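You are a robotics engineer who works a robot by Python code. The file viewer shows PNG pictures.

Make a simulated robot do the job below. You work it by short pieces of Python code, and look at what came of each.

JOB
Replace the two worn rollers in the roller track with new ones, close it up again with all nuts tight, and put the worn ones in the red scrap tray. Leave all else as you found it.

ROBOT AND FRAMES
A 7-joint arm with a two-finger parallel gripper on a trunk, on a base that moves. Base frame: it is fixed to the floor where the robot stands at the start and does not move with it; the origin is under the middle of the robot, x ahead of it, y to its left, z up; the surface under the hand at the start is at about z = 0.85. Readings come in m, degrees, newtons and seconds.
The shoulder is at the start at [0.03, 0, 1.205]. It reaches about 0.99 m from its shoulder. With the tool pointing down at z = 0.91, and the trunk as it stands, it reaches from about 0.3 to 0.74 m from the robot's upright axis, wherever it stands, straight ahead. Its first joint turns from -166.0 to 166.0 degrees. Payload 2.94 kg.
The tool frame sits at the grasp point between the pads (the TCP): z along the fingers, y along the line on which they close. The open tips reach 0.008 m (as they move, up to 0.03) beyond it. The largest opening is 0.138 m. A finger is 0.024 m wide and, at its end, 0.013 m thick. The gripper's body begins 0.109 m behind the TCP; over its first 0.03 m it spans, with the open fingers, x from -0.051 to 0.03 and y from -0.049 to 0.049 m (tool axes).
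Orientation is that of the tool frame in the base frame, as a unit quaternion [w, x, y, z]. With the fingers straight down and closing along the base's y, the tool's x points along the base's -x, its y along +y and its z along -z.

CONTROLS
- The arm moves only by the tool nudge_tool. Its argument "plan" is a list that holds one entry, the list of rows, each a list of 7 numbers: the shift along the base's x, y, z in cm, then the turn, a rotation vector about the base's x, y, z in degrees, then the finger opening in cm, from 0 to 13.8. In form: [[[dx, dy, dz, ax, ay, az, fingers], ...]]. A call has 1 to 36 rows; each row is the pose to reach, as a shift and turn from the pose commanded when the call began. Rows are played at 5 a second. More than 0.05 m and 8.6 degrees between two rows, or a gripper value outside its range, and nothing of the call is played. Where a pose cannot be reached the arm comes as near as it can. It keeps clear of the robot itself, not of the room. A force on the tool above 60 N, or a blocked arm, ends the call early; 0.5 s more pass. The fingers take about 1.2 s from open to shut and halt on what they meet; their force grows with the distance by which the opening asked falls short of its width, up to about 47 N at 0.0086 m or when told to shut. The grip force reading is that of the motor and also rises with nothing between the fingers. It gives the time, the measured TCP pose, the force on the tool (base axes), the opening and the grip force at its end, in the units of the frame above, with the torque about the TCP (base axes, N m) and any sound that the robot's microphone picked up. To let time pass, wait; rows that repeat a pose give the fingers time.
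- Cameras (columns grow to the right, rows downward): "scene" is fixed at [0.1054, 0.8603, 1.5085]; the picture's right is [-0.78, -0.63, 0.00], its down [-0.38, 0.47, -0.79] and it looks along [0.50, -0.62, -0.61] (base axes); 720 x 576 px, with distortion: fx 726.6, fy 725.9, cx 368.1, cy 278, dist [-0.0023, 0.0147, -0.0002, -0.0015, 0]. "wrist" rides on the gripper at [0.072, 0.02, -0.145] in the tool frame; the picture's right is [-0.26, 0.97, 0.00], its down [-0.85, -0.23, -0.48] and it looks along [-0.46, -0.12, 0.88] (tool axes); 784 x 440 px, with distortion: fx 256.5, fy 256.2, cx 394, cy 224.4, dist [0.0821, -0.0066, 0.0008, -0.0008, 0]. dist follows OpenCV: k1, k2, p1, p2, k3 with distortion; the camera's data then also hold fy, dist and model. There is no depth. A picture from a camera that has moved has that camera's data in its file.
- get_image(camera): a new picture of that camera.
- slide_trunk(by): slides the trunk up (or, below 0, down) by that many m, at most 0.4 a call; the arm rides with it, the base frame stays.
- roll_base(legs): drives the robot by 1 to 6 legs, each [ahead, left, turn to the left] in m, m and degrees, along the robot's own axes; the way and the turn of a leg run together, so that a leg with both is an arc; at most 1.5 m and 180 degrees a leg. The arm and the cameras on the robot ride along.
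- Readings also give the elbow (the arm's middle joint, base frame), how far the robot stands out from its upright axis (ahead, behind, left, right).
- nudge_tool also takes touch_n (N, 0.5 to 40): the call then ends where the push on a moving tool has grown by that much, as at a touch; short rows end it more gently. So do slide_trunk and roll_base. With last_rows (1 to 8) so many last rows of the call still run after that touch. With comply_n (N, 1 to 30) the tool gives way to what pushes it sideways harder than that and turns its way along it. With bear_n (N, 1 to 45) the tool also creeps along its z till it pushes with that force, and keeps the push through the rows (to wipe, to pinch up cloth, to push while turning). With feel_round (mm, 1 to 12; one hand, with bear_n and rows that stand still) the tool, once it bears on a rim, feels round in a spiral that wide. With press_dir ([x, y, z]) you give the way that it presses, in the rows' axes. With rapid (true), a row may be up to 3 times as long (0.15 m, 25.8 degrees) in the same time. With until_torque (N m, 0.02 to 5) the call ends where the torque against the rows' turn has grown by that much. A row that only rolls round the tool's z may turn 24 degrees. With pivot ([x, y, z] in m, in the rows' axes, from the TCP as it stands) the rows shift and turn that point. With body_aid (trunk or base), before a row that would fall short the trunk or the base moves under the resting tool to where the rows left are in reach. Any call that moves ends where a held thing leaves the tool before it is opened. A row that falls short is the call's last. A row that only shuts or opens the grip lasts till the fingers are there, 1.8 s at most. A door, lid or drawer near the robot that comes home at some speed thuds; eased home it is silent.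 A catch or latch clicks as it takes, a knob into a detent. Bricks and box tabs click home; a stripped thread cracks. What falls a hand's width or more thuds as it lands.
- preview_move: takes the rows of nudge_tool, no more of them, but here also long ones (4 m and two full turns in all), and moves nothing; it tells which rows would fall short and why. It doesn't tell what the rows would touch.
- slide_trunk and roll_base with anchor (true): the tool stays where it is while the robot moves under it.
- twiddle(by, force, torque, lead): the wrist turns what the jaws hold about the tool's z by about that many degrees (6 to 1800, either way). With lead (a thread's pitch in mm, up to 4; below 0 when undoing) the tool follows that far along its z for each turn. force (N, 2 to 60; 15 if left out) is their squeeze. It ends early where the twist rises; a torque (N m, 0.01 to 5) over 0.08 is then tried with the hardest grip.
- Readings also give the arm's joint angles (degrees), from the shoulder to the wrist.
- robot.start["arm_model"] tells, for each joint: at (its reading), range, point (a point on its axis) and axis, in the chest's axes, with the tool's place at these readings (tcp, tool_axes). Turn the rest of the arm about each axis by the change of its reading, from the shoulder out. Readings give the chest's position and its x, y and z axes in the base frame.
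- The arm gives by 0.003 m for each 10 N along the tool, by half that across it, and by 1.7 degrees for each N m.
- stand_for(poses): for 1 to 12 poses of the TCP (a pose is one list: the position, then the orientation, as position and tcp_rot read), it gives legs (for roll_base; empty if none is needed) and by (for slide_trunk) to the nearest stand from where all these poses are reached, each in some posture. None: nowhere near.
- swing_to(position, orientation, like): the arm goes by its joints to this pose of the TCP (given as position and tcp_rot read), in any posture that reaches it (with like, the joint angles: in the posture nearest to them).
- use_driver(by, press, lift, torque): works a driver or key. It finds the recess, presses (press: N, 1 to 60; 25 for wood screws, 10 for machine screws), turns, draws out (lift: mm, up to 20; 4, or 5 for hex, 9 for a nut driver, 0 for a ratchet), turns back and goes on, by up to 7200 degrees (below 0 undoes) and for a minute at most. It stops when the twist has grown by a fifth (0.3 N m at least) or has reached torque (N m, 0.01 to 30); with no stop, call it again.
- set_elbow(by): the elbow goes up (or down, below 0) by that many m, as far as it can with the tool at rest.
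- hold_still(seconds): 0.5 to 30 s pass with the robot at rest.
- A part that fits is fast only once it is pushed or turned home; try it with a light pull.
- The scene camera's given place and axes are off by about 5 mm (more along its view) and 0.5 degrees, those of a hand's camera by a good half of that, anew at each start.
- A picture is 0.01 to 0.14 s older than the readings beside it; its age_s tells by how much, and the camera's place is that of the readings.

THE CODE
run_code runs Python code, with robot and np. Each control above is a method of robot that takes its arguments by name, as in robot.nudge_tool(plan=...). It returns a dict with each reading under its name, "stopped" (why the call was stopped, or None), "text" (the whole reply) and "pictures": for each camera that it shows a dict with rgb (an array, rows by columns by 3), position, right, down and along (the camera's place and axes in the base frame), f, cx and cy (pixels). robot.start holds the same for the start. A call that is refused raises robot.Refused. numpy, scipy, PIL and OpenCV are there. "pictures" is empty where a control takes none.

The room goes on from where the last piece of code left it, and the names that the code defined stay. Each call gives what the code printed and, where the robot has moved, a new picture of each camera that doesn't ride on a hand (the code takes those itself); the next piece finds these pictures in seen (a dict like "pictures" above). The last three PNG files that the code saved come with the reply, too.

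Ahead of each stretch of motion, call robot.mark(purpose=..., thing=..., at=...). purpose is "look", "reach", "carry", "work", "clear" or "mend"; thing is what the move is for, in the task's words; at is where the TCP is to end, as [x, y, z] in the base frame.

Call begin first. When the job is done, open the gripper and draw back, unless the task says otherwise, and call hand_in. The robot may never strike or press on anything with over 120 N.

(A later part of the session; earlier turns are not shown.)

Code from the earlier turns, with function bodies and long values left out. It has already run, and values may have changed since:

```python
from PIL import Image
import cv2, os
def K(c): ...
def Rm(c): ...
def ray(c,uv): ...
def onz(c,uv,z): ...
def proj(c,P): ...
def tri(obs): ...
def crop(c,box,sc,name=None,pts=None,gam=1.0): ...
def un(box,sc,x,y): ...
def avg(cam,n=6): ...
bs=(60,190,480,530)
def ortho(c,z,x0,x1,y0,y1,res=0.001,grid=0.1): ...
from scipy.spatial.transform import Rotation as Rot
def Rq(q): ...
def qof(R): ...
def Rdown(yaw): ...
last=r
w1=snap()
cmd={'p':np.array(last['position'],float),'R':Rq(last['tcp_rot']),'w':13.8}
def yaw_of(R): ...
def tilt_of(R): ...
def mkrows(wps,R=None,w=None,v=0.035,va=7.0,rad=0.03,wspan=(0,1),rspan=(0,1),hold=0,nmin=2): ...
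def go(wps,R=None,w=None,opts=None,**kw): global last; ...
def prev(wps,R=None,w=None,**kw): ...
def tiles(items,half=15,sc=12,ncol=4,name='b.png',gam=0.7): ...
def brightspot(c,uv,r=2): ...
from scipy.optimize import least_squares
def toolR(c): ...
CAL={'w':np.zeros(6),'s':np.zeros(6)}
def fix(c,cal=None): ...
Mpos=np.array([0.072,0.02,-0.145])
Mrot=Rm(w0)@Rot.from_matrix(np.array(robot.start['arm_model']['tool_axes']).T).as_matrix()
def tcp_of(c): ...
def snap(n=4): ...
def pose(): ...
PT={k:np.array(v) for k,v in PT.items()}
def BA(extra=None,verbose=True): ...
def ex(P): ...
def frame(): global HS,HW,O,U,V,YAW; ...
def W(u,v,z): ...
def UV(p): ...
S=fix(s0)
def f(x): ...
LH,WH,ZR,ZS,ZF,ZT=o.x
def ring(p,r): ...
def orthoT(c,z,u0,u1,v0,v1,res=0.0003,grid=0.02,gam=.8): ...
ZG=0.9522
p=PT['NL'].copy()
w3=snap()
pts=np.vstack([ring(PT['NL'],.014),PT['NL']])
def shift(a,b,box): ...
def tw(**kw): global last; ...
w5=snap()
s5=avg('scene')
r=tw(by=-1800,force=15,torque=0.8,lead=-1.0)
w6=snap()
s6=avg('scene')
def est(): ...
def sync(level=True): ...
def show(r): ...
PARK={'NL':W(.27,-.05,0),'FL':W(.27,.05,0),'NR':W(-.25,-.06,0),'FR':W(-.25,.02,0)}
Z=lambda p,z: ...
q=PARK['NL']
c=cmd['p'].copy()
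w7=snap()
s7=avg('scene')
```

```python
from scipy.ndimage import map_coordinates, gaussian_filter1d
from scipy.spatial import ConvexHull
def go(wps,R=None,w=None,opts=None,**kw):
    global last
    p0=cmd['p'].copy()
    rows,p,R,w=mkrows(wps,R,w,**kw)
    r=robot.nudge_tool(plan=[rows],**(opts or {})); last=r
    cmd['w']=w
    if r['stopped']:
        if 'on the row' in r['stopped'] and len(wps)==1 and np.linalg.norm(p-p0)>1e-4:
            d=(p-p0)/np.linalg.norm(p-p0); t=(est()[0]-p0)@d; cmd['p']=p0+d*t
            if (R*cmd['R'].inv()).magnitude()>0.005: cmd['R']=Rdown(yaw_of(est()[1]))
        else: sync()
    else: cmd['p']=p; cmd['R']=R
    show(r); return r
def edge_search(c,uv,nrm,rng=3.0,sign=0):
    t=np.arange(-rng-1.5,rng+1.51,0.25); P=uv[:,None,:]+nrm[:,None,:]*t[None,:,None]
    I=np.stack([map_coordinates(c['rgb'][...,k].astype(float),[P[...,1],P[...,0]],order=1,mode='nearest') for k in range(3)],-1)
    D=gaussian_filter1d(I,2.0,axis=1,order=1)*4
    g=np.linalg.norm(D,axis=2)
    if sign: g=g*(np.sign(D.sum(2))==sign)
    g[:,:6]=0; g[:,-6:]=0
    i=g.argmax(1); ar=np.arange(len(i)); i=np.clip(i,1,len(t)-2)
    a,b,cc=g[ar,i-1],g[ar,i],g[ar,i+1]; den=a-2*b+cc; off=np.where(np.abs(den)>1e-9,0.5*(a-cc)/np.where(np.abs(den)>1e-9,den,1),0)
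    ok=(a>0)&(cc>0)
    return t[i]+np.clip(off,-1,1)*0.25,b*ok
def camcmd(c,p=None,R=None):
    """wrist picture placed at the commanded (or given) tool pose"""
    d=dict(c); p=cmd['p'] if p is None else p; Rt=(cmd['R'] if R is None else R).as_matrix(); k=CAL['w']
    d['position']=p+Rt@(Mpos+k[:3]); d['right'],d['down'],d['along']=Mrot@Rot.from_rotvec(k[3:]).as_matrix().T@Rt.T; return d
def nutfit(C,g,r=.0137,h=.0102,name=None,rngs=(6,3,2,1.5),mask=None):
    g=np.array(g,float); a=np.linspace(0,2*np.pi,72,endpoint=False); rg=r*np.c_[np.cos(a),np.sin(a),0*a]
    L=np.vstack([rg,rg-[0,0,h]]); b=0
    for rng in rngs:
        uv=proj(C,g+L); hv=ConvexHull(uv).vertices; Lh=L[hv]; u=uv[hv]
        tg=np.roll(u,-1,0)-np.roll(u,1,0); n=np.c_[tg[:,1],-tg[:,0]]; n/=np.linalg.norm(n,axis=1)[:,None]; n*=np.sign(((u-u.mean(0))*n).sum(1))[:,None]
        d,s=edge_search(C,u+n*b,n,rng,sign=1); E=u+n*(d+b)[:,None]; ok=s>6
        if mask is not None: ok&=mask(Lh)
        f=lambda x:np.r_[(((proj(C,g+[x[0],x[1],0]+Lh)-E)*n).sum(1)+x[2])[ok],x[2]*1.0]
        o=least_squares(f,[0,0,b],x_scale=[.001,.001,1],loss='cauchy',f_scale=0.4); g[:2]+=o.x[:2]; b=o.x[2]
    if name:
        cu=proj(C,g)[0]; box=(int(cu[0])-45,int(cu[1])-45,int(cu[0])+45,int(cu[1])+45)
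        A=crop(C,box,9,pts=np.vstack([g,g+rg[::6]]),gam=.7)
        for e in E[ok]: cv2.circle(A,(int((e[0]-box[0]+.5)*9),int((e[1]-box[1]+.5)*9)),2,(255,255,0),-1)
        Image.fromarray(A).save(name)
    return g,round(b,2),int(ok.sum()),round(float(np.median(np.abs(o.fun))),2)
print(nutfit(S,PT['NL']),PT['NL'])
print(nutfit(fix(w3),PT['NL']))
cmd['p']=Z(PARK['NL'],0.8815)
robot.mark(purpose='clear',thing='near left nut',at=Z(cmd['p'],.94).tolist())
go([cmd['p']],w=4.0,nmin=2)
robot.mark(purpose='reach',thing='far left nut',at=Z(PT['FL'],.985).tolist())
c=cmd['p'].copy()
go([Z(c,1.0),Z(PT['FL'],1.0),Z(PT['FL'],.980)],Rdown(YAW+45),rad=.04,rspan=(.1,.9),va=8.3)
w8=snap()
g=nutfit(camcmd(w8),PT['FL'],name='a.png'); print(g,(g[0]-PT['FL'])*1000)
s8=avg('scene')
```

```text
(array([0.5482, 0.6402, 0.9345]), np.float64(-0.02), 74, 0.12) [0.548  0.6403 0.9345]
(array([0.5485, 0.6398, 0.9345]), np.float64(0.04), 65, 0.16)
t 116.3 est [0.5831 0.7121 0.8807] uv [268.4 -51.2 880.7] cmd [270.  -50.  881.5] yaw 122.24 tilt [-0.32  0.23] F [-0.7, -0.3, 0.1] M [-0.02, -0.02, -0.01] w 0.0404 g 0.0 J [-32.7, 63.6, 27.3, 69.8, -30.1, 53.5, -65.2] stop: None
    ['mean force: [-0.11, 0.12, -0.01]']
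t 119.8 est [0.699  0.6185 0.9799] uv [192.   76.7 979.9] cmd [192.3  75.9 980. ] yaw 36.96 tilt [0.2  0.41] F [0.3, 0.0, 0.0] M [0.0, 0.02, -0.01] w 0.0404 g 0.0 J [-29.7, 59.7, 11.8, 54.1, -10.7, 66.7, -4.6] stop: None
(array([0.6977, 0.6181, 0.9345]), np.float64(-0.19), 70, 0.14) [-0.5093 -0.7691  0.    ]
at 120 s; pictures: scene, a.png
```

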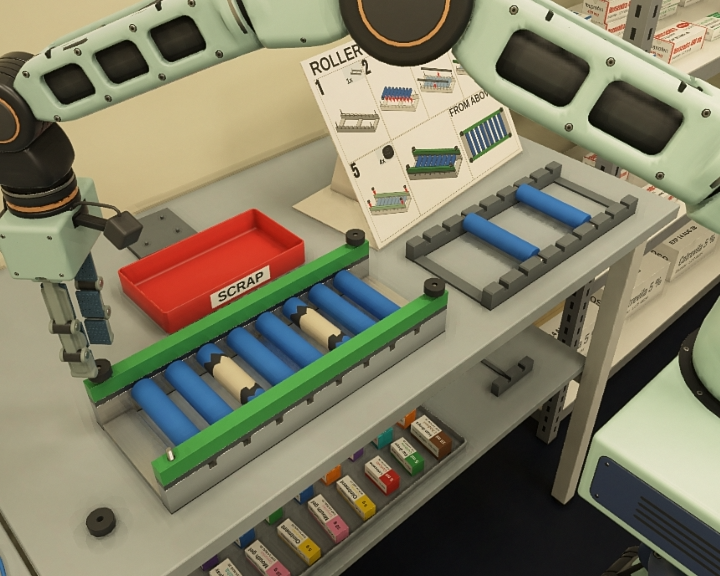

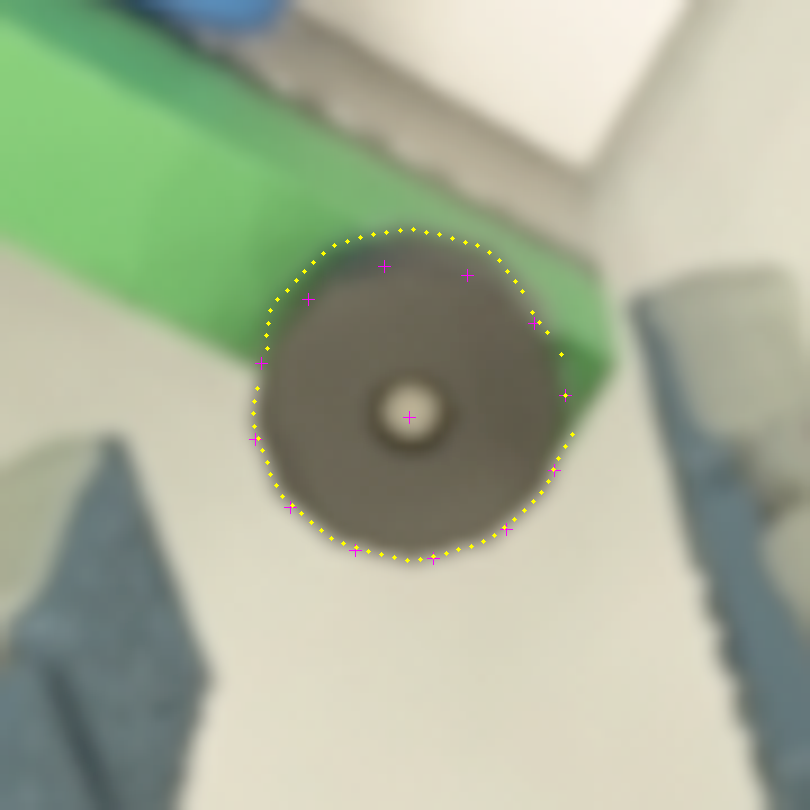

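```python
def go(wps,R=None,w=None,opts=None,free=True,**kw):
    global last
    p0=cmd['p'].copy()
    rows,p,R,w=mkrows(wps,R,w,**kw)
    r=robot.nudge_tool(plan=[rows],**(opts or {})); last=r
    cmd['w']=w
    if r['stopped']:
        if 'on the row' in r['stopped'] and len(wps)==1 and np.linalg.norm(p-p0)>1e-4:
            d=(p-p0)/np.linalg.norm(p-p0); t=(est()[0]-p0)@d; cmd['p']=p0+d*t; cmd['n'][2]=1
            if (R*cmd['R'].inv()).magnitude()>0.03: cmd['R']=est()[1]; cmd['nR']=1
        else: sync()
    else:
        cmd['p']=p; cmd['R']=R
        if free and np.linalg.norm(p-p0)>0.004:
            pe,Re=est(); cmd['n']=np.minimum(cmd['n']+1,8); cmd['nR']=min(cmd['nR']+1,8)
            cmd['p']=p+(pe-p)/cmd['n']; cmd['R']=R*Rot.from_rotvec((R.inv()*Re).as_rotvec()/cmd['nR'])
    show(r); return r
def sync():
    cmd['p'],cmd['R']=est(); cmd['n']=np.ones(3); cmd['nR']=1
cmd['R']=Rot.from_rotvec(np.radians([0.39,-0.26,0]))*Rdown(YAW+45.2); cmd['nR']=4; cmd['n']=np.array([3.,3,2])
def vfix(g,true):
    cmd['p']=cmd['p']-np.r_[(g-true)[:2],0]; cmd['n'][:2]=8; print('vision shift mm',np.round((g-true)[:2]*1000,2))
g=nutfit(camcmd(w8),PT['FL']); vfix(g[0],PT['FL'])
robot.mark(purpose='reach',thing='far left nut',at=Z(PT['FL'],ZG).tolist())
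go([Z(PT['FL'],ZG)],Rdown(YAW+45),v=.012)
w9=snap(); g=nutfit(camcmd(w9),PT['FL'],name='a.png'); print(g,(g[0]-PT['FL'])*1000)
def undo(name,k):
    robot.mark(purpose='work',thing=name,at=Z(PT[k],ZG+.008).tolist())
    for i in range(3):
        r=tw(by=-1800,force=15,torque=0.8,lead=-1.0)
        if r['stopped']: break
    sync(); cmd['w']=0.0 if r['gripper_force']>5 else r['width']*100
    return r
if np.linalg.norm(g[0]-PT['FL'])<0.001:
    r=undo('far left nut','FL')
    w10=snap(); crop(fix(w10),(300,120,500,300),6,'b.png',gam=.7);
```

```text
vision shift mm [-0.27 -0.43]
t 121.0 est [0.696  0.618  0.9514] uv [191.1  73.8 951.4] cmd [192.2  75.6 951.9] yaw 36.32 tilt [ 0.04 -0.04] F [-0.8, -1.1, 0.4] M [0.01, 0.0, 0.0] w 0.0404 g 0.0 J [-30.1, 61.6, 11.2, 55.2, -11.0, 64.1, -3.7] stop: None
(array([0.7004, 0.6193, 0.9345]), np.float64(-0.13), 68, 0.13) [2.2341 0.384  0.    ]
at 121 s; pictures: scene, a.png
```

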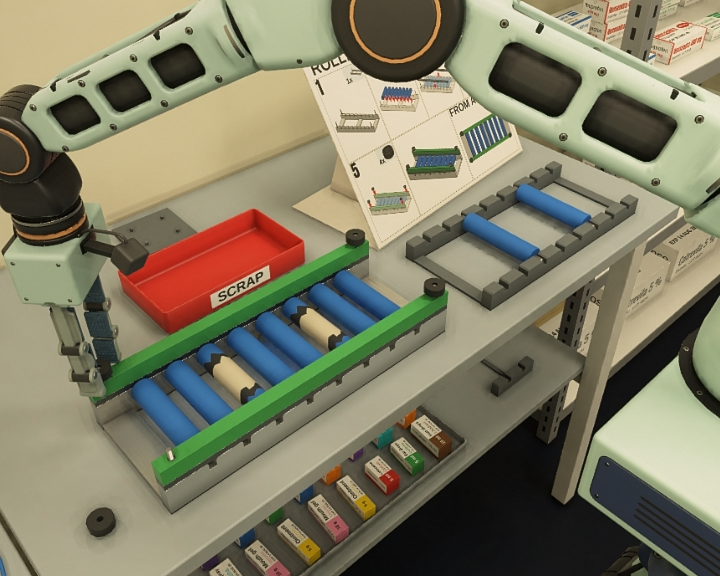

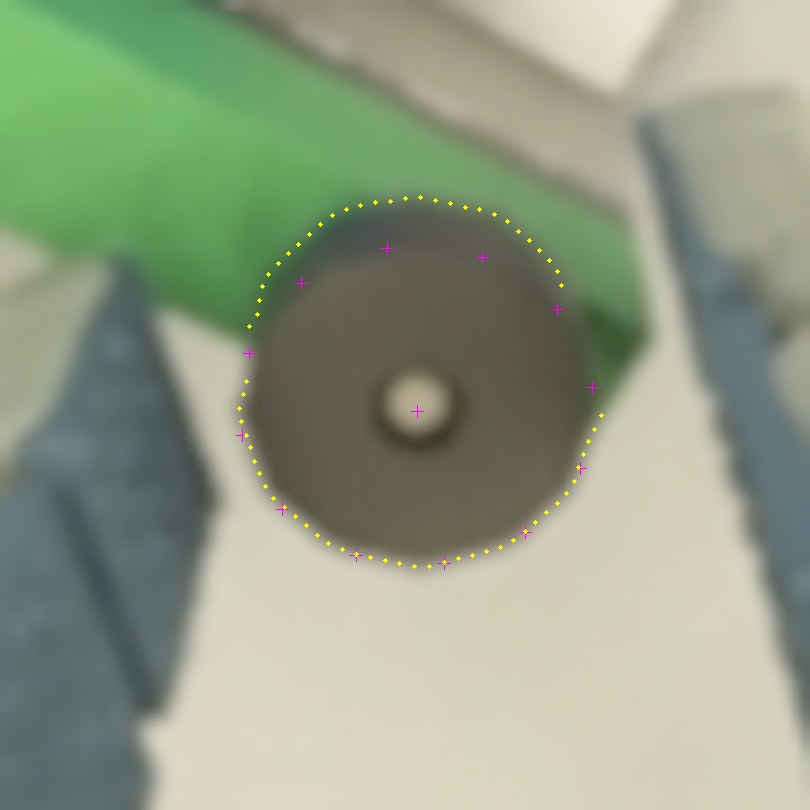

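```python
w9=snap(); g=nutfit(camcmd(w9),PT['FL']); print(g,(g[0]-PT['FL'])*1000, w9['tcp'],tilt_of(Rot.from_matrix(w9['Rt'])),last['position'],tilt_of(Rq(last['tcp_rot'])))
vfix(g[0],PT['FL'])
go([Z(PT['FL'],ZG)],v=.012,hold=1)
w9=snap(); g=nutfit(camcmd(w9),PT['FL'],name='a.png'); print(g,(g[0]-PT['FL'])*1000)
```

```text
(array([0.7004, 0.6193, 0.9345]), np.float64(-0.13), 68, 0.14) [2.2354 0.3839 0.    ] [0.6958 0.6178 0.9506] [-0.0289 -0.1087] [0.6963, 0.6181, 0.9521] [0.1089 0.0357]
vision shift mm [2.24 0.38]
t 121.7 est [0.699  0.6191 0.9518] uv [192.6  76.6 951.8] cmd [192.3  75.9 952.2] yaw 36.45 tilt [-0.03  0.01] F [-0.4, -0.2, -0.6] M [-0.05, -0.02, 0.01] w 0.0404 g 0.1 J [-30.1, 62.1, 11.3, 54.1, -11.0, 64.6, -3.9] stop: None
(array([0.6978, 0.6188, 0.9345]), np.float64(-0.21), 69, 0.16) [-0.4345 -0.123   0.    ]
at 122 s; pictures: scene, a.png
```

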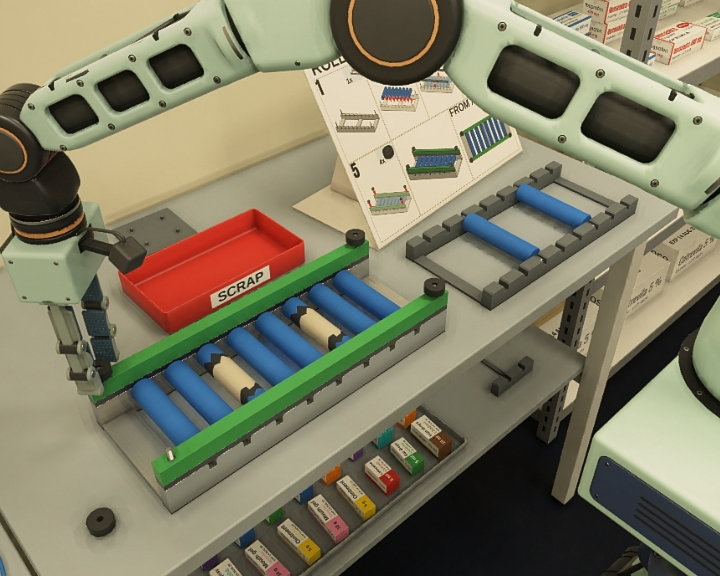

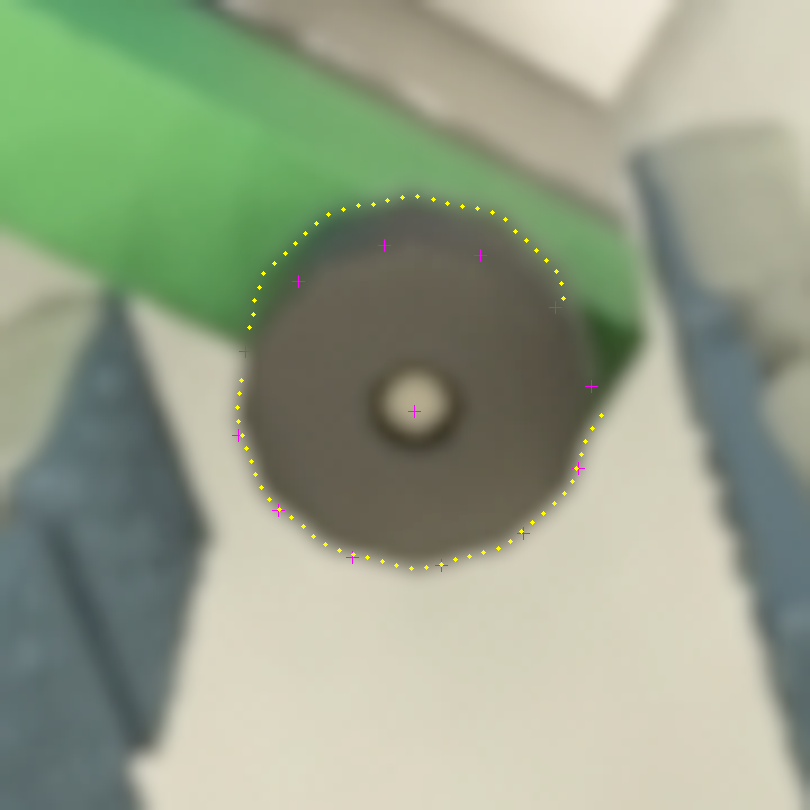

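```python
r=undo('far left nut','FL')
w10=snap(); crop(fix(w10),(300,120,500,300),6,'b.png',gam=.7);
PARK['FL']=W(.262,.025,0); q=PARK['FL']; c=cmd['p'].copy()
print(yaw_of(cmd['R']))
prev([Z(c,.995),Z(q,.995),Z(q,.878)],Rdown(yaw_of(cmd['R'])-90),rad=.02,rspan=(.12,.85),va=8.3)
```

```text
t 192.9 est [0.698  0.6192 0.9539] uv [192.6  75.6 953.9] cmd [192.3  75.9 952.2] yaw -162.92 tilt [-0.31  0.18] F [0.9, -0.4, -0.5] M [0.01, 0.04, 0.03] w 0.0415 g 0.0 J [-20.2, 65.9, 35.1, 53.8, -33.8, 69.0, -155.0] stop: None
    ['mean force: [-0.04, 0.03, 0.04]', 'fingers rolled: -1060.0', 'strokes: 7']
    read [0.6977, 0.6187, 0.953] yaw -162.87
t 233.3 est [0.6984 0.6202 0.961 ] uv [193.7  75.9 961. ] cmd [192.3  75.9 952.2] yaw -162.28 tilt [-0.06 -0.23] F [0.0, -0.2, 0.1] M [0.02, 0.02, -0.01] w 0.028 g 46.6 J [-20.8, 65.0, 34.0, 53.9, -33.1, 69.2, -155.5] stop: it has come off its thread and is still held
    ['fingers rolled: -540.0', 'strokes: 4']
    read [0.6988, 0.6194, 0.9619] yaw -162.28
-162.28386314157106
18 every row is in reach
at 233 s; pictures: scene, b.png
```

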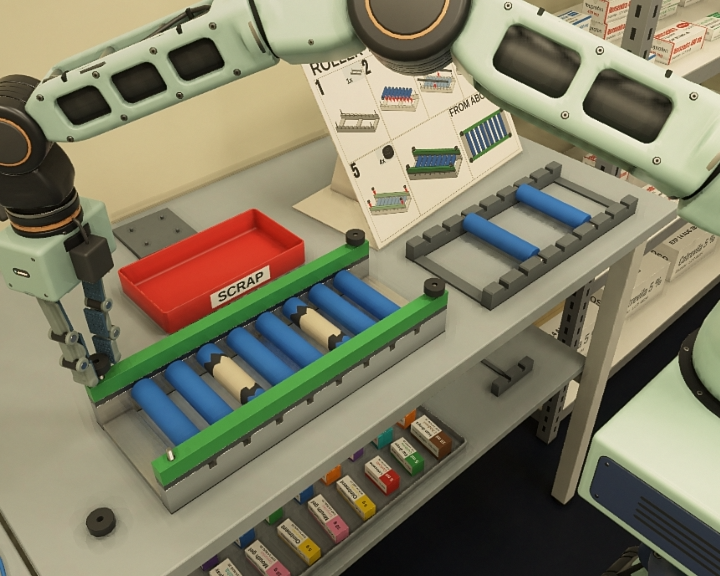

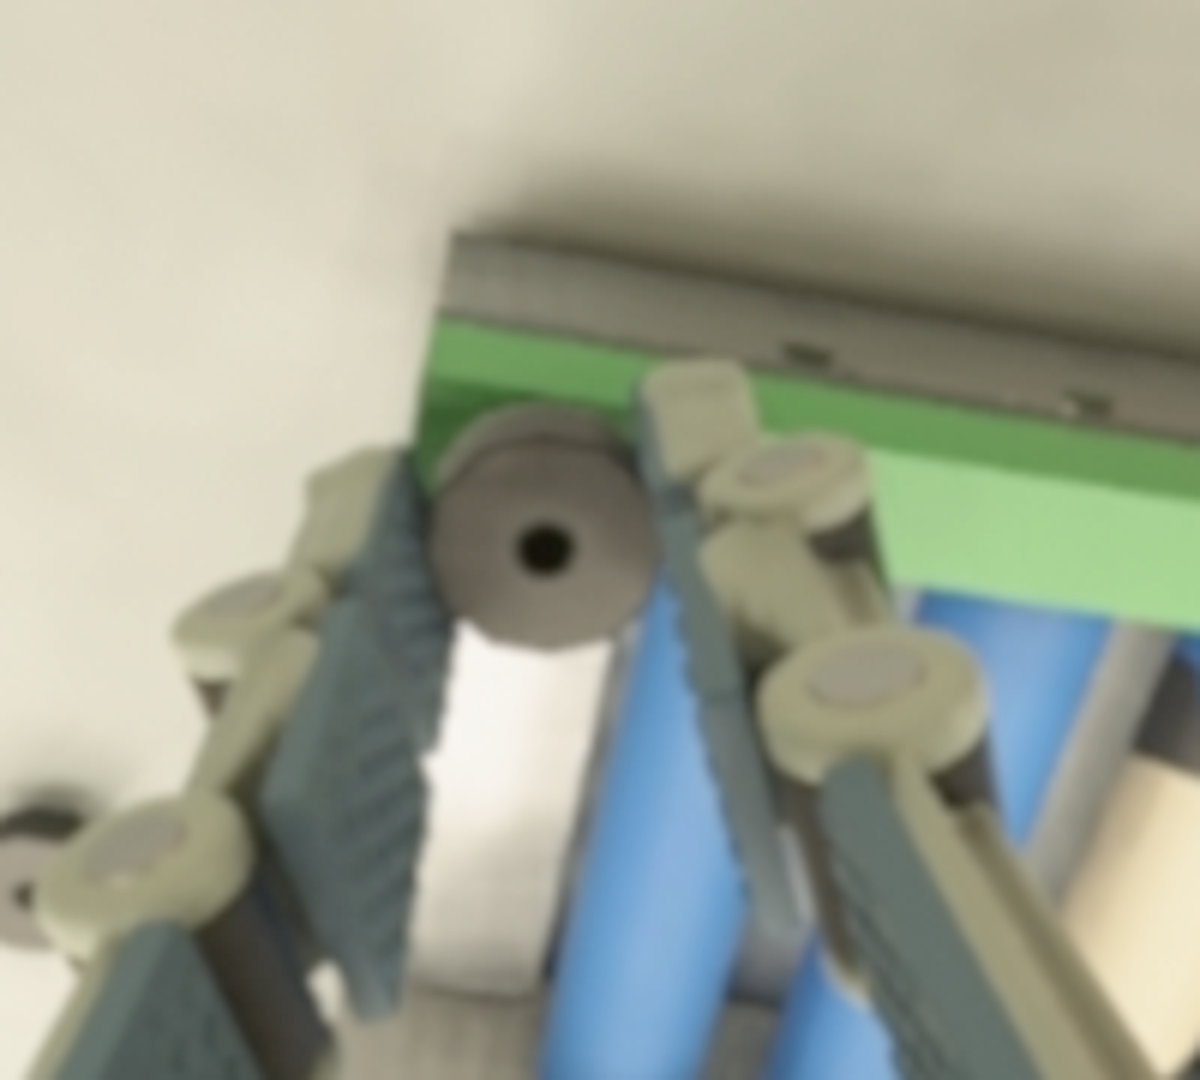

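```python
def park(name,k,yaw):
    q=PARK[k]; c=cmd['p'].copy()
    robot.mark(purpose='carry',thing=name,at=Z(q,.882).tolist())
    go([Z(c,.995),Z(q,.995),Z(q,.888)],Rdown(yaw),rad=.02,rspan=(.12,.85),va=8.3)
    r=go([Z(cmd['p'],.877)],opts=dict(touch_n=3),v=.003)
    return r
r=park('far left nut','FL',YAW+130)
bl_=onz(S,un(bs,4,1275,242),ZT); br_=onz(S,(523,152),ZT); e=(br_-bl_)/np.linalg.norm(br_-bl_)
d=ray(S,(301,62)); tl_=S['position']+d*((bl_-S['position'])@e)/(d@e)
print(bl_,br_,tl_)
for z in (1.06,1.1,1.14,1.2):
    t=min(1,(z-bl_[2])/(tl_[2]-bl_[2])); pp=bl_+t*(tl_-bl_); print(z,pp,[round(np.linalg.norm((pp-x)[:2]),3) for x in (PT['FR'],PARK['FR'])])
print([UV(onz(S,un(bs,4,*x),ZT)) for x in [(1385,268),(1275,242),(930,67)]],UV(onz(S,un((390,140),6,603,1022),ZT)))
```

```text
t 236.6 est [0.6581 0.6945 0.8863] uv [261.6  25.5 886.3] cmd [261.8  25.3 887.1] yaw 121.88 tilt [ 0.02 -0.14] F [0.2, 0.4, 0.5] M [0.01, 0.01, 0.01] w 0.028 g 46.6 J [-34.2, 69.9, 19.9, 51.6, -21.4, 61.4, -77.7] stop: None
t 238.2 est [0.6586 0.6945 0.8811] uv [261.6  26.  881.1] cmd [261.8  25.3 881.1] yaw 121.89 tilt [ 0.  -0.1] F [0.3, 0.2, -0.2] M [0.01, -0.01, 0.0] w 0.028 g 47.1 J [-34.2, 70.5, 19.8, 51.4, -21.5, 61.0, -77.7] stop: stopped in row 5: the force on the tool changed by as much as was asked; the commanded pose now lies on the row's line, as far along as the tool got
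    ["stopped in row 5: the force on the tool changed by as much as was asked; the commanded pose now lies on the row's line, as far along as the tool got"]
[0.6676 0.1556 0.8488] [ 0.6531 -0.2654  0.8488] [0.8173 0.1504 1.1114]
1.06 [0.788  0.1514 1.06  ] [np.float64(0.168), np.float64(0.211)]
1.1 [0.8108 0.1506 1.1   ] [np.float64(0.188), np.float64(0.233)]
1.14 [0.8173 0.1504 1.1114] [np.float64(0.194), np.float64(0.24)]
1.2 [0.8173 0.1504 1.1114] [np.float64(0.194), np.float64(0.24)]
[array([-0.2903,  0.07  ,  0.8488]), array([-0.2707,  0.1109,  0.8488]), array([-0.2491,  0.3009,  0.8488])] [-0.2889 -0.0988  0.8488]
at 238 s; pictures: scene
```

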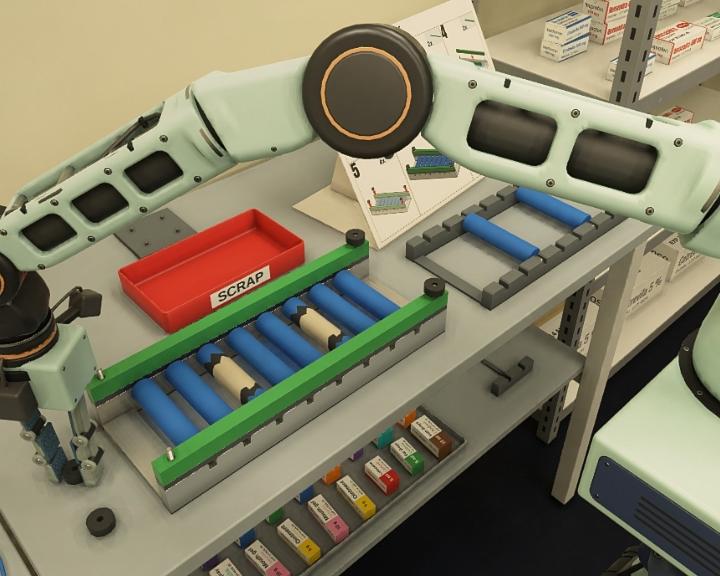

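```python
def release(name,w=4.0,up=.06):
    robot.mark(purpose='clear',thing=name,at=(cmd['p']+[0,0,up]).tolist())
    go([cmd['p']],w=w,nmin=2)
def centre(true,z,tol=.0007,R=None,name='a.png'):
    for i in range(3):
        w=snap(); g=nutfit(camcmd(w),true,name=name); print('fit',g[1:]); e=np.linalg.norm((g[0]-true)[:2]-(cmd['p']-true)[:2]); vfix(g[0],true)
        if e<tol or e>.006: return e
        go([Z(true,z)],R,v=.012,hold=1,free=False)
    return e
release('far left nut')
robot.mark(purpose='reach',thing='far right nut',at=Z(PT['FR'],ZG).tolist())
c=cmd['p'].copy()
go([Z(c,1.01),Z(PT['FR'],1.01),Z(PT['FR'],ZG)],Rdown(YAW-5),rad=.04,rspan=(.1,.88),va=8.3,v=.04)
e=centre(PT['FR'],ZG,R=Rdown(YAW-5)); print(e)
s11=avg('scene')
if e<.0012:
    r=undo('far right nut','FR')
    w11=snap(); crop(fix(w11),(300,120,500,300),6,'b.png',gam=.7);
```

```text
t 238.9 est [0.6588 0.6941 0.8811] uv [261.3  26.2 881.1] cmd [261.8  25.3 881.1] yaw 121.88 tilt [-0.  -0.1] F [0.4, 0.0, 0.2] M [0.01, -0.04, 0.03] w 0.0405 g 0.1 J [-34.2, 70.5, 19.8, 51.4, -21.5, 61.0, -77.8] stop: None
    ['mean force: [0.16, 0.11, 0.14]']
t 244.1 est [0.6437 0.236  0.9529] uv [-194.4   75.9  952.9] cmd [-193.    75.9  952.5] yaw -13.18 tilt [-0.36 -0.16] F [-0.1, -0.7, 0.6] M [-0.01, -0.01, 0.0] w 0.0405 g 0.0 J [-5.0, 42.6, -7.6, 92.6, 7.0, 45.5, 0.0] stop: None
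fit (np.float64(-0.15), 70, 0.2)
vision shift mm [1.52 1.24]
t 244.8 est [0.6457 0.2379 0.9522] uv [-192.2   77.6  952.2] cmd [-192.3   75.9  952.2] yaw -13.19 tilt [0.22 0.19] F [0.8, -0.1, -0.6] M [0.03, 0.0, -0.02] w 0.0405 g 0.0 J [-4.9, 42.6, -7.3, 92.6, 7.2, 45.1, -0.2] stop: None
fit (np.float64(-0.2), 66, 0.17)
vision shift mm [-0.67  0.58]
t 245.6 est [0.6443 0.2387 0.9515] uv [-191.7   76.1  951.5] cmd [-192.3   75.9  952.2] yaw -13.23 tilt [0.18 0.19] F [-0.1, 0.3, 0.2] M [0.02, 0.01, -0.01] w 0.0405 g 0.0 J [-4.9, 42.6, -7.3, 92.8, 7.3, 44.9, -0.1] stop: None
fit (np.float64(-0.08), 66, 0.14)
vision shift mm [ 0.34 -0.83]
t 246.3 est [0.6451 0.238  0.9521] uv [-192.2   77.   952.1] cmd [-192.3   75.9  952.2] yaw -13.21 tilt [0.18 0.21] F [-0.3, 0.1, -0.3] M [0.0, 0.0, -0.03] w 0.0405 g 0.0 J [-4.8, 42.7, -7.3, 92.6, 7.3, 45.0, -0.2] stop: None
0.0008992555506255247
t 317.6 est [0.6449 0.2401 0.9553] uv [-190.2   76.5  955.3] cmd [-192.3   75.9  952.2] yaw -172.96 tilt [ 0.55 -0.47] F [1.2, 0.0, -0.5] M [-0.01, 0.02, -0.01] w 0.0417 g 0.0 J [29.0, 49.9, 42.3, 93.4, -40.9, 52.6, -166.0] stop: None
    ['mean force: [-0.03, -0.01, -0.01]', 'fingers rolled: -1100.0', 'strokes: 7']
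    read [0.6448, 0.2396, 0.9557] yaw -173.01
t 344.9 est [0.644  0.2394 0.9603] uv [-191.    75.7  960.3] cmd [-192.3   75.9  952.2] yaw -172.83 tilt [0.34 0.  ] F [-0.2, -0.2, 0.0] M [0.05, -0.05, 0.03] w 0.0277 g 46.8 J [29.7, 49.6, 43.2, 93.2, -40.4, 53.4, -166.6] stop: it has come off its thread and is still held
    ['fingers rolled: -360.0', 'strokes: 3']
    read [0.6438, 0.2392, 0.96] yaw -172.89
at 345 s; pictures: scene, a.png, b.png
```

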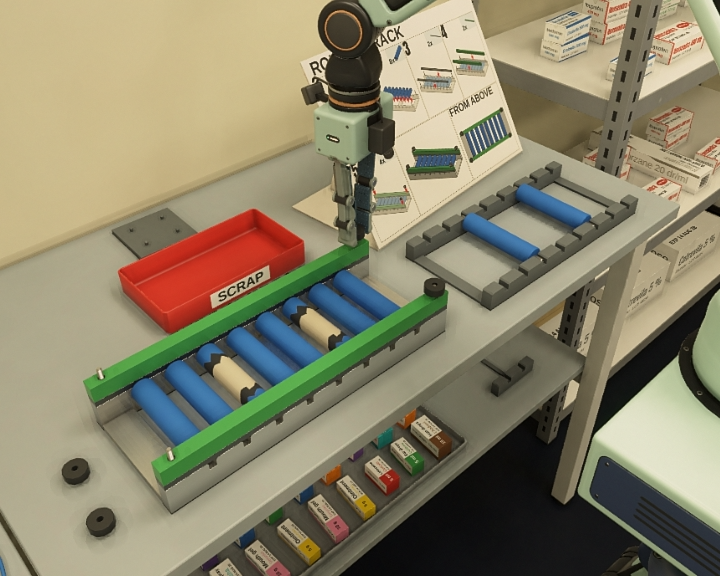

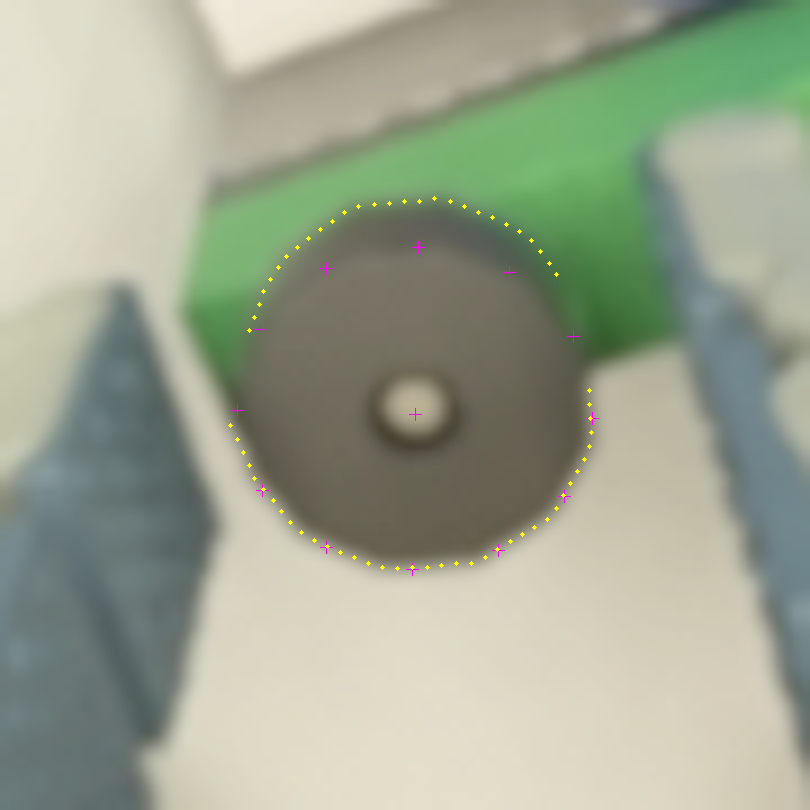

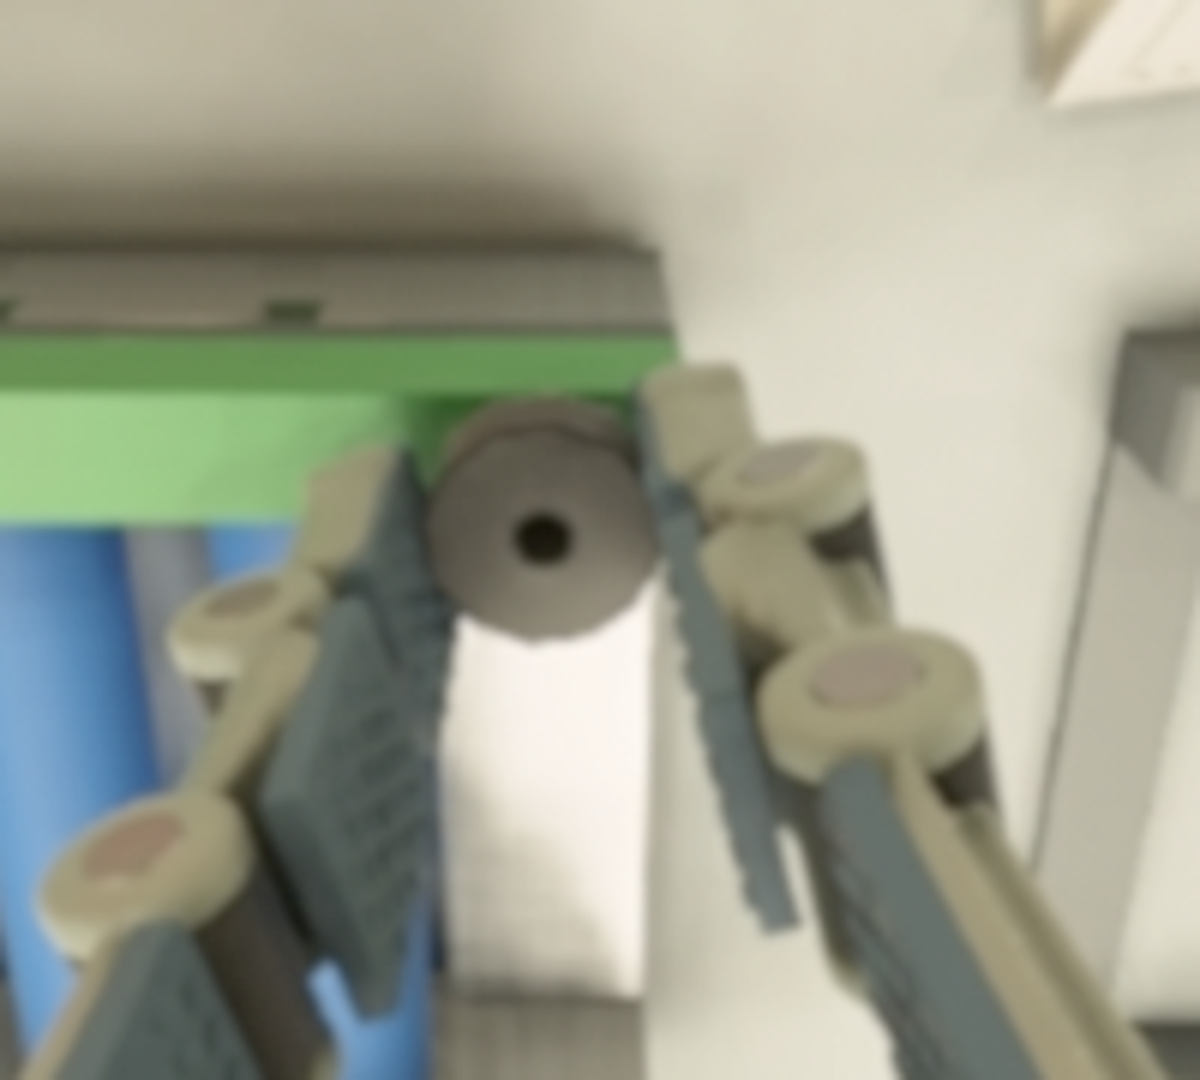

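```python
def centre(true,z,tol=.0011,R=None,name='a.png'):
    for i in range(3):
        w=snap(); g=nutfit(camcmd(w),true,name=name); print('fit',g[1:]); e=np.linalg.norm((g[0]-true)[:2]-(cmd['p']-true)[:2]); vfix(g[0],true)
        if e<tol or e>.006 or i==2: return e
        go([Z(cmd['p']+0.8*(true-cmd['p']),z)],R,v=.012,hold=1,free=False)
    return e
r=park('far right nut','FR',YAW+90)
assert r['stopped'] and abs(cmd['p'][2]-.882)<.003
release('far right nut')
robot.mark(purpose='reach',thing='near right nut',at=Z(PT['NR'],ZG).tolist())
c=cmd['p'].copy()
go([Z(c,1.0),Z(PT['NR'],1.0),Z(PT['NR'],ZG)],Rdown(YAW),rad=.03,rspan=(.25,.88),va=8.3,v=.04)
e=centre(PT['NR'],ZG); print(e)
s12=avg('scene')
if e<.0014:
    r=undo('near right nut','NR')
    w12=snap(); crop(fix(w12),(300,120,500,300),6,'b.png',gam=.7);
```

```text
t 349.1 est [0.5801 0.1866 0.8898] uv [-252.3   19.9  889.8] cmd [-251.2   19.9  888.9] yaw 81.73 tilt [-0.09  0.04] F [-0.6, -0.7, -0.7] M [-0.05, 0.03, 0.01] w 0.0277 g 46.8 J [20.1, 45.0, 16.5, 104.6, -21.4, 33.5, -79.7] stop: None
t 350.7 est [0.5804 0.1883 0.8819] uv [-250.6   19.9  881.9] cmd [-251.2   19.9  881.9] yaw 81.73 tilt [-0.06  0.03] F [0.0, -0.1, -0.2] M [-0.05, -0.02, -0.01] w 0.0277 g 46.3 J [19.8, 45.9, 16.1, 104.4, -21.7, 32.8, -79.4] stop: stopped in row 6: the force on the tool changed by as much as was asked; the commanded pose now lies on the row's line, as far along as the tool got
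    ["stopped in row 6: the force on the tool changed by as much as was asked; the commanded pose now lies on the row's line, as far along as the tool got"]
t 351.5 est [0.58   0.1887 0.8819] uv [-250.3   19.5  881.9] cmd [-251.2   19.9  881.9] yaw 81.73 tilt [-0.05  0.02] F [0.3, -0.4, 0.7] M [0.02, 0.05, -0.04] w 0.0396 g 0.0 J [19.7, 45.9, 16.1, 104.5, -21.7, 32.7, -79.3] stop: None
    ['mean force: [-0.01, -0.31, -0.14]']
t 355.8 est [0.4939 0.2589 0.9527] uv [-192.9  -75.6  952.7] cmd [-192.5  -75.8  952.5] yaw -7.99 tilt [-0.11 -0.2 ] F [-0.8, 0.9, 0.2] M [0.03, 0.03, 0.02] w 0.0396 g 0.2 J [1.2, 25.7, 1.2, 125.2, -1.5, 29.1, 1.5] stop: None
fit (np.float64(-0.3), 66, 0.18)
vision shift mm [0.5  0.23]
0.0005851534221793941
t 425.4 est [0.4937 0.2612 0.9545] uv [-190.6  -76.2  954.5] cmd [-192.8  -76.2  952.5] yaw -157.71 tilt [0.13 0.04] F [0.1, 0.8, 1.1] M [-0.02, -0.04, -0.02] w 0.0418 g 0.0 J [46.1, 38.4, 54.7, 125.2, -49.5, 41.7, -167.1] stop: None
    ['mean force: [0.25, 0.28, 0.0]', 'fingers rolled: -1110.0', 'strokes: 7']
    read [0.4942, 0.2609, 0.9544] yaw -157.74
t 453.0 est [0.4942 0.2597 0.9615] uv [-192.   -75.5  961.5] cmd [-192.8  -76.2  952.5] yaw -157.57 tilt [ 0.04 -0.25] F [-0.3, -0.1, 0.3] M [0.04, 0.0, -0.03] w 0.0281 g 46.8 J [48.6, 39.4, 58.4, 125.1, -51.1, 44.4, -165.8] stop: it has come off its thread and is still held
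    ['fingers rolled: -360.0', 'strokes: 3']
    read [0.494, 0.2596, 0.9617] yaw -157.63
at 453 s; pictures: scene, a.png, b.png
```

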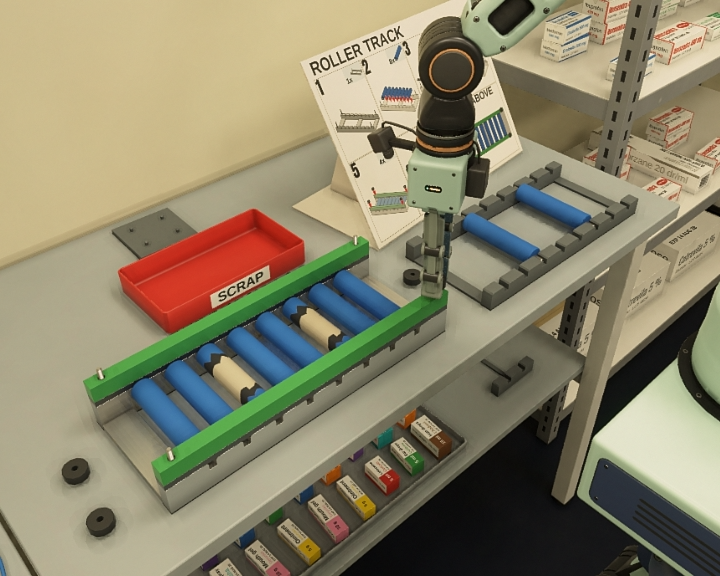

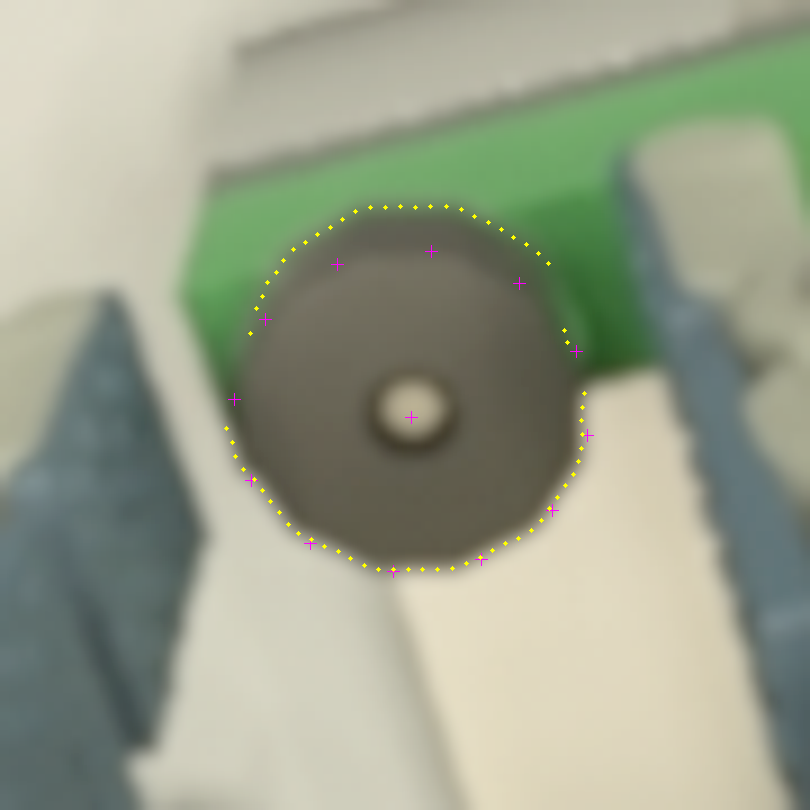

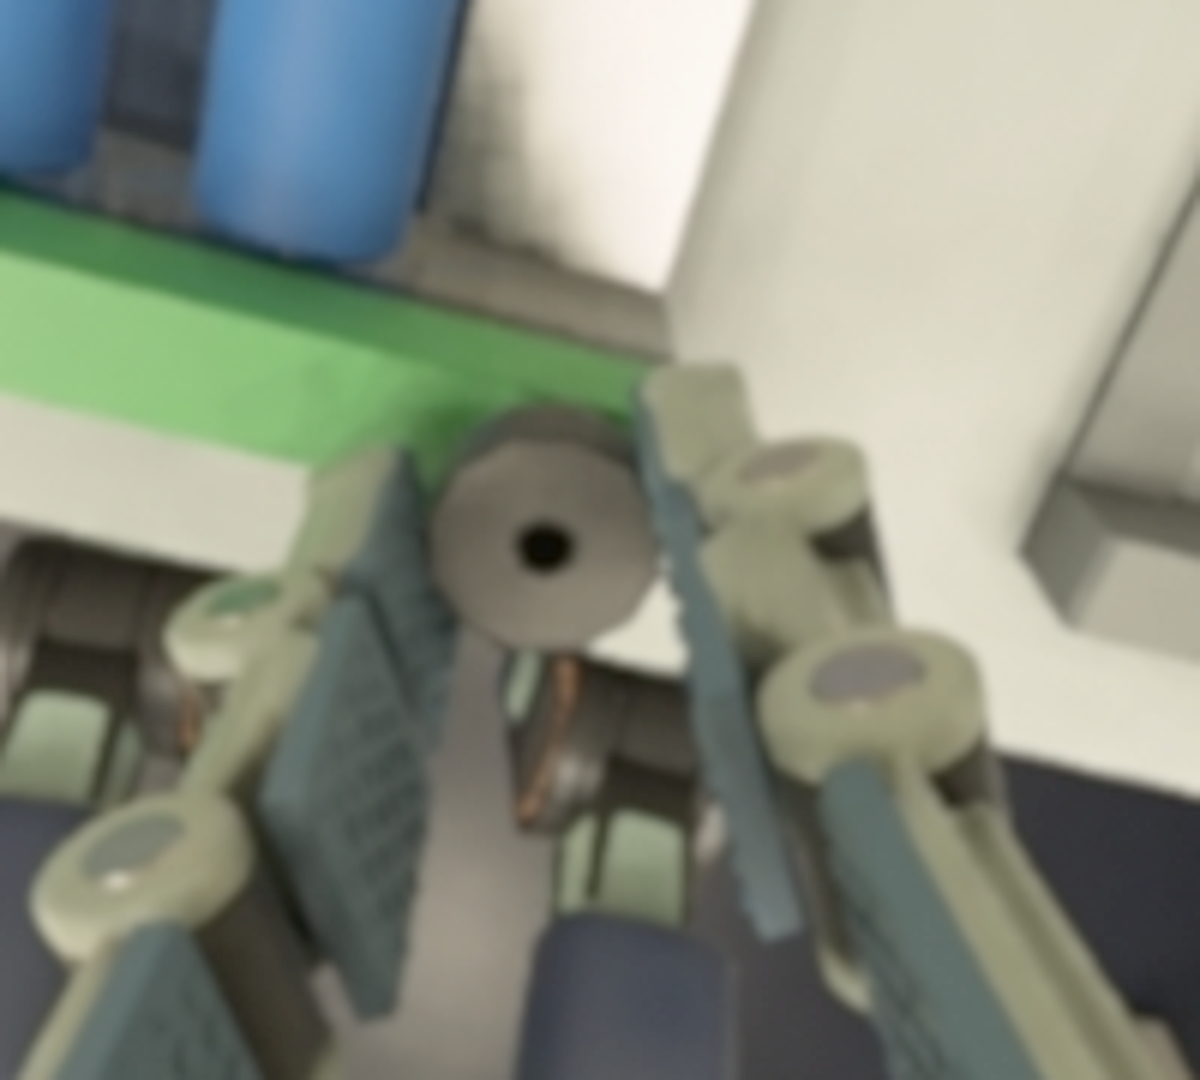

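```python
r=park('near right nut','NR',YAW+90)
assert r['stopped'] and abs(cmd['p'][2]-.882)<.003
w13=snap(); s13=avg('scene')
Image.fromarray(np.vstack([orthoT(fix(w1),ZT,-.3,.3,-.19,.32,res=.0005,grid=.02),orthoT(S,ZT,-.3,.3,-.19,-.06,res=.0005,grid=.02)])).save('a.png')
for x in [(235,325),(425,492),(975,203),(772,75)]: print([UV(onz(S,un(bs,4,*x),z)) for z in (.885,.89)])
for x in [(252,408),(435,573),(980,290)]: print('bot',UV(onz(S,un(bs,4,*x),ZT)))
crop(fix(w13),(0,0,784,440),2,'b.png',gam=.8);
```

```text
t 458.1 est [0.5009 0.1998 0.8878] uv [-250.4  -60.3  887.8] cmd [-250.2  -60.2  887.9] yaw 82.14 tilt [-0.01  0.16] F [0.2, -0.4, -0.5] M [0.0, 0.02, -0.01] w 0.0281 g 46.4 J [29.2, 39.5, 24.0, 120.9, -35.1, 26.5, -67.8] stop: None
t 459.7 est [0.5029 0.1999 0.8819] uv [-250.   -58.5  881.9] cmd [-250.2  -60.2  881.9] yaw 82.17 tilt [-0.01  0.15] F [0.1, -0.7, -0.2] M [-0.03, 0.01, -0.01] w 0.0281 g 47.0 J [28.5, 40.2, 23.3, 120.8, -35.6, 25.8, -67.3] stop: stopped in row 6: the force on the tool changed by as much as was asked; the commanded pose now lies on the row's line, as far along as the tool got
    ["stopped in row 6: the force on the tool changed by as much as was asked; the commanded pose now lies on the row's line, as far along as the tool got"]
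[array([0.0689, 0.287 , 0.885 ]), array([0.0712, 0.2804, 0.89  ])]
[array([0.0658, 0.1621, 0.885 ]), array([0.0681, 0.1565, 0.89  ])]
[array([-0.1706,  0.1689,  0.885 ]), array([-0.1664,  0.1631,  0.89  ])]
[array([-0.1661,  0.2924,  0.885 ]), array([-0.1619,  0.2857,  0.89  ])]
bot [0.0711 0.286  0.8488]
bot [0.0679 0.164  0.8488]
bot [-0.1667  0.1641  0.8488]
at 460 s; pictures: scene, a.png, b.png
```

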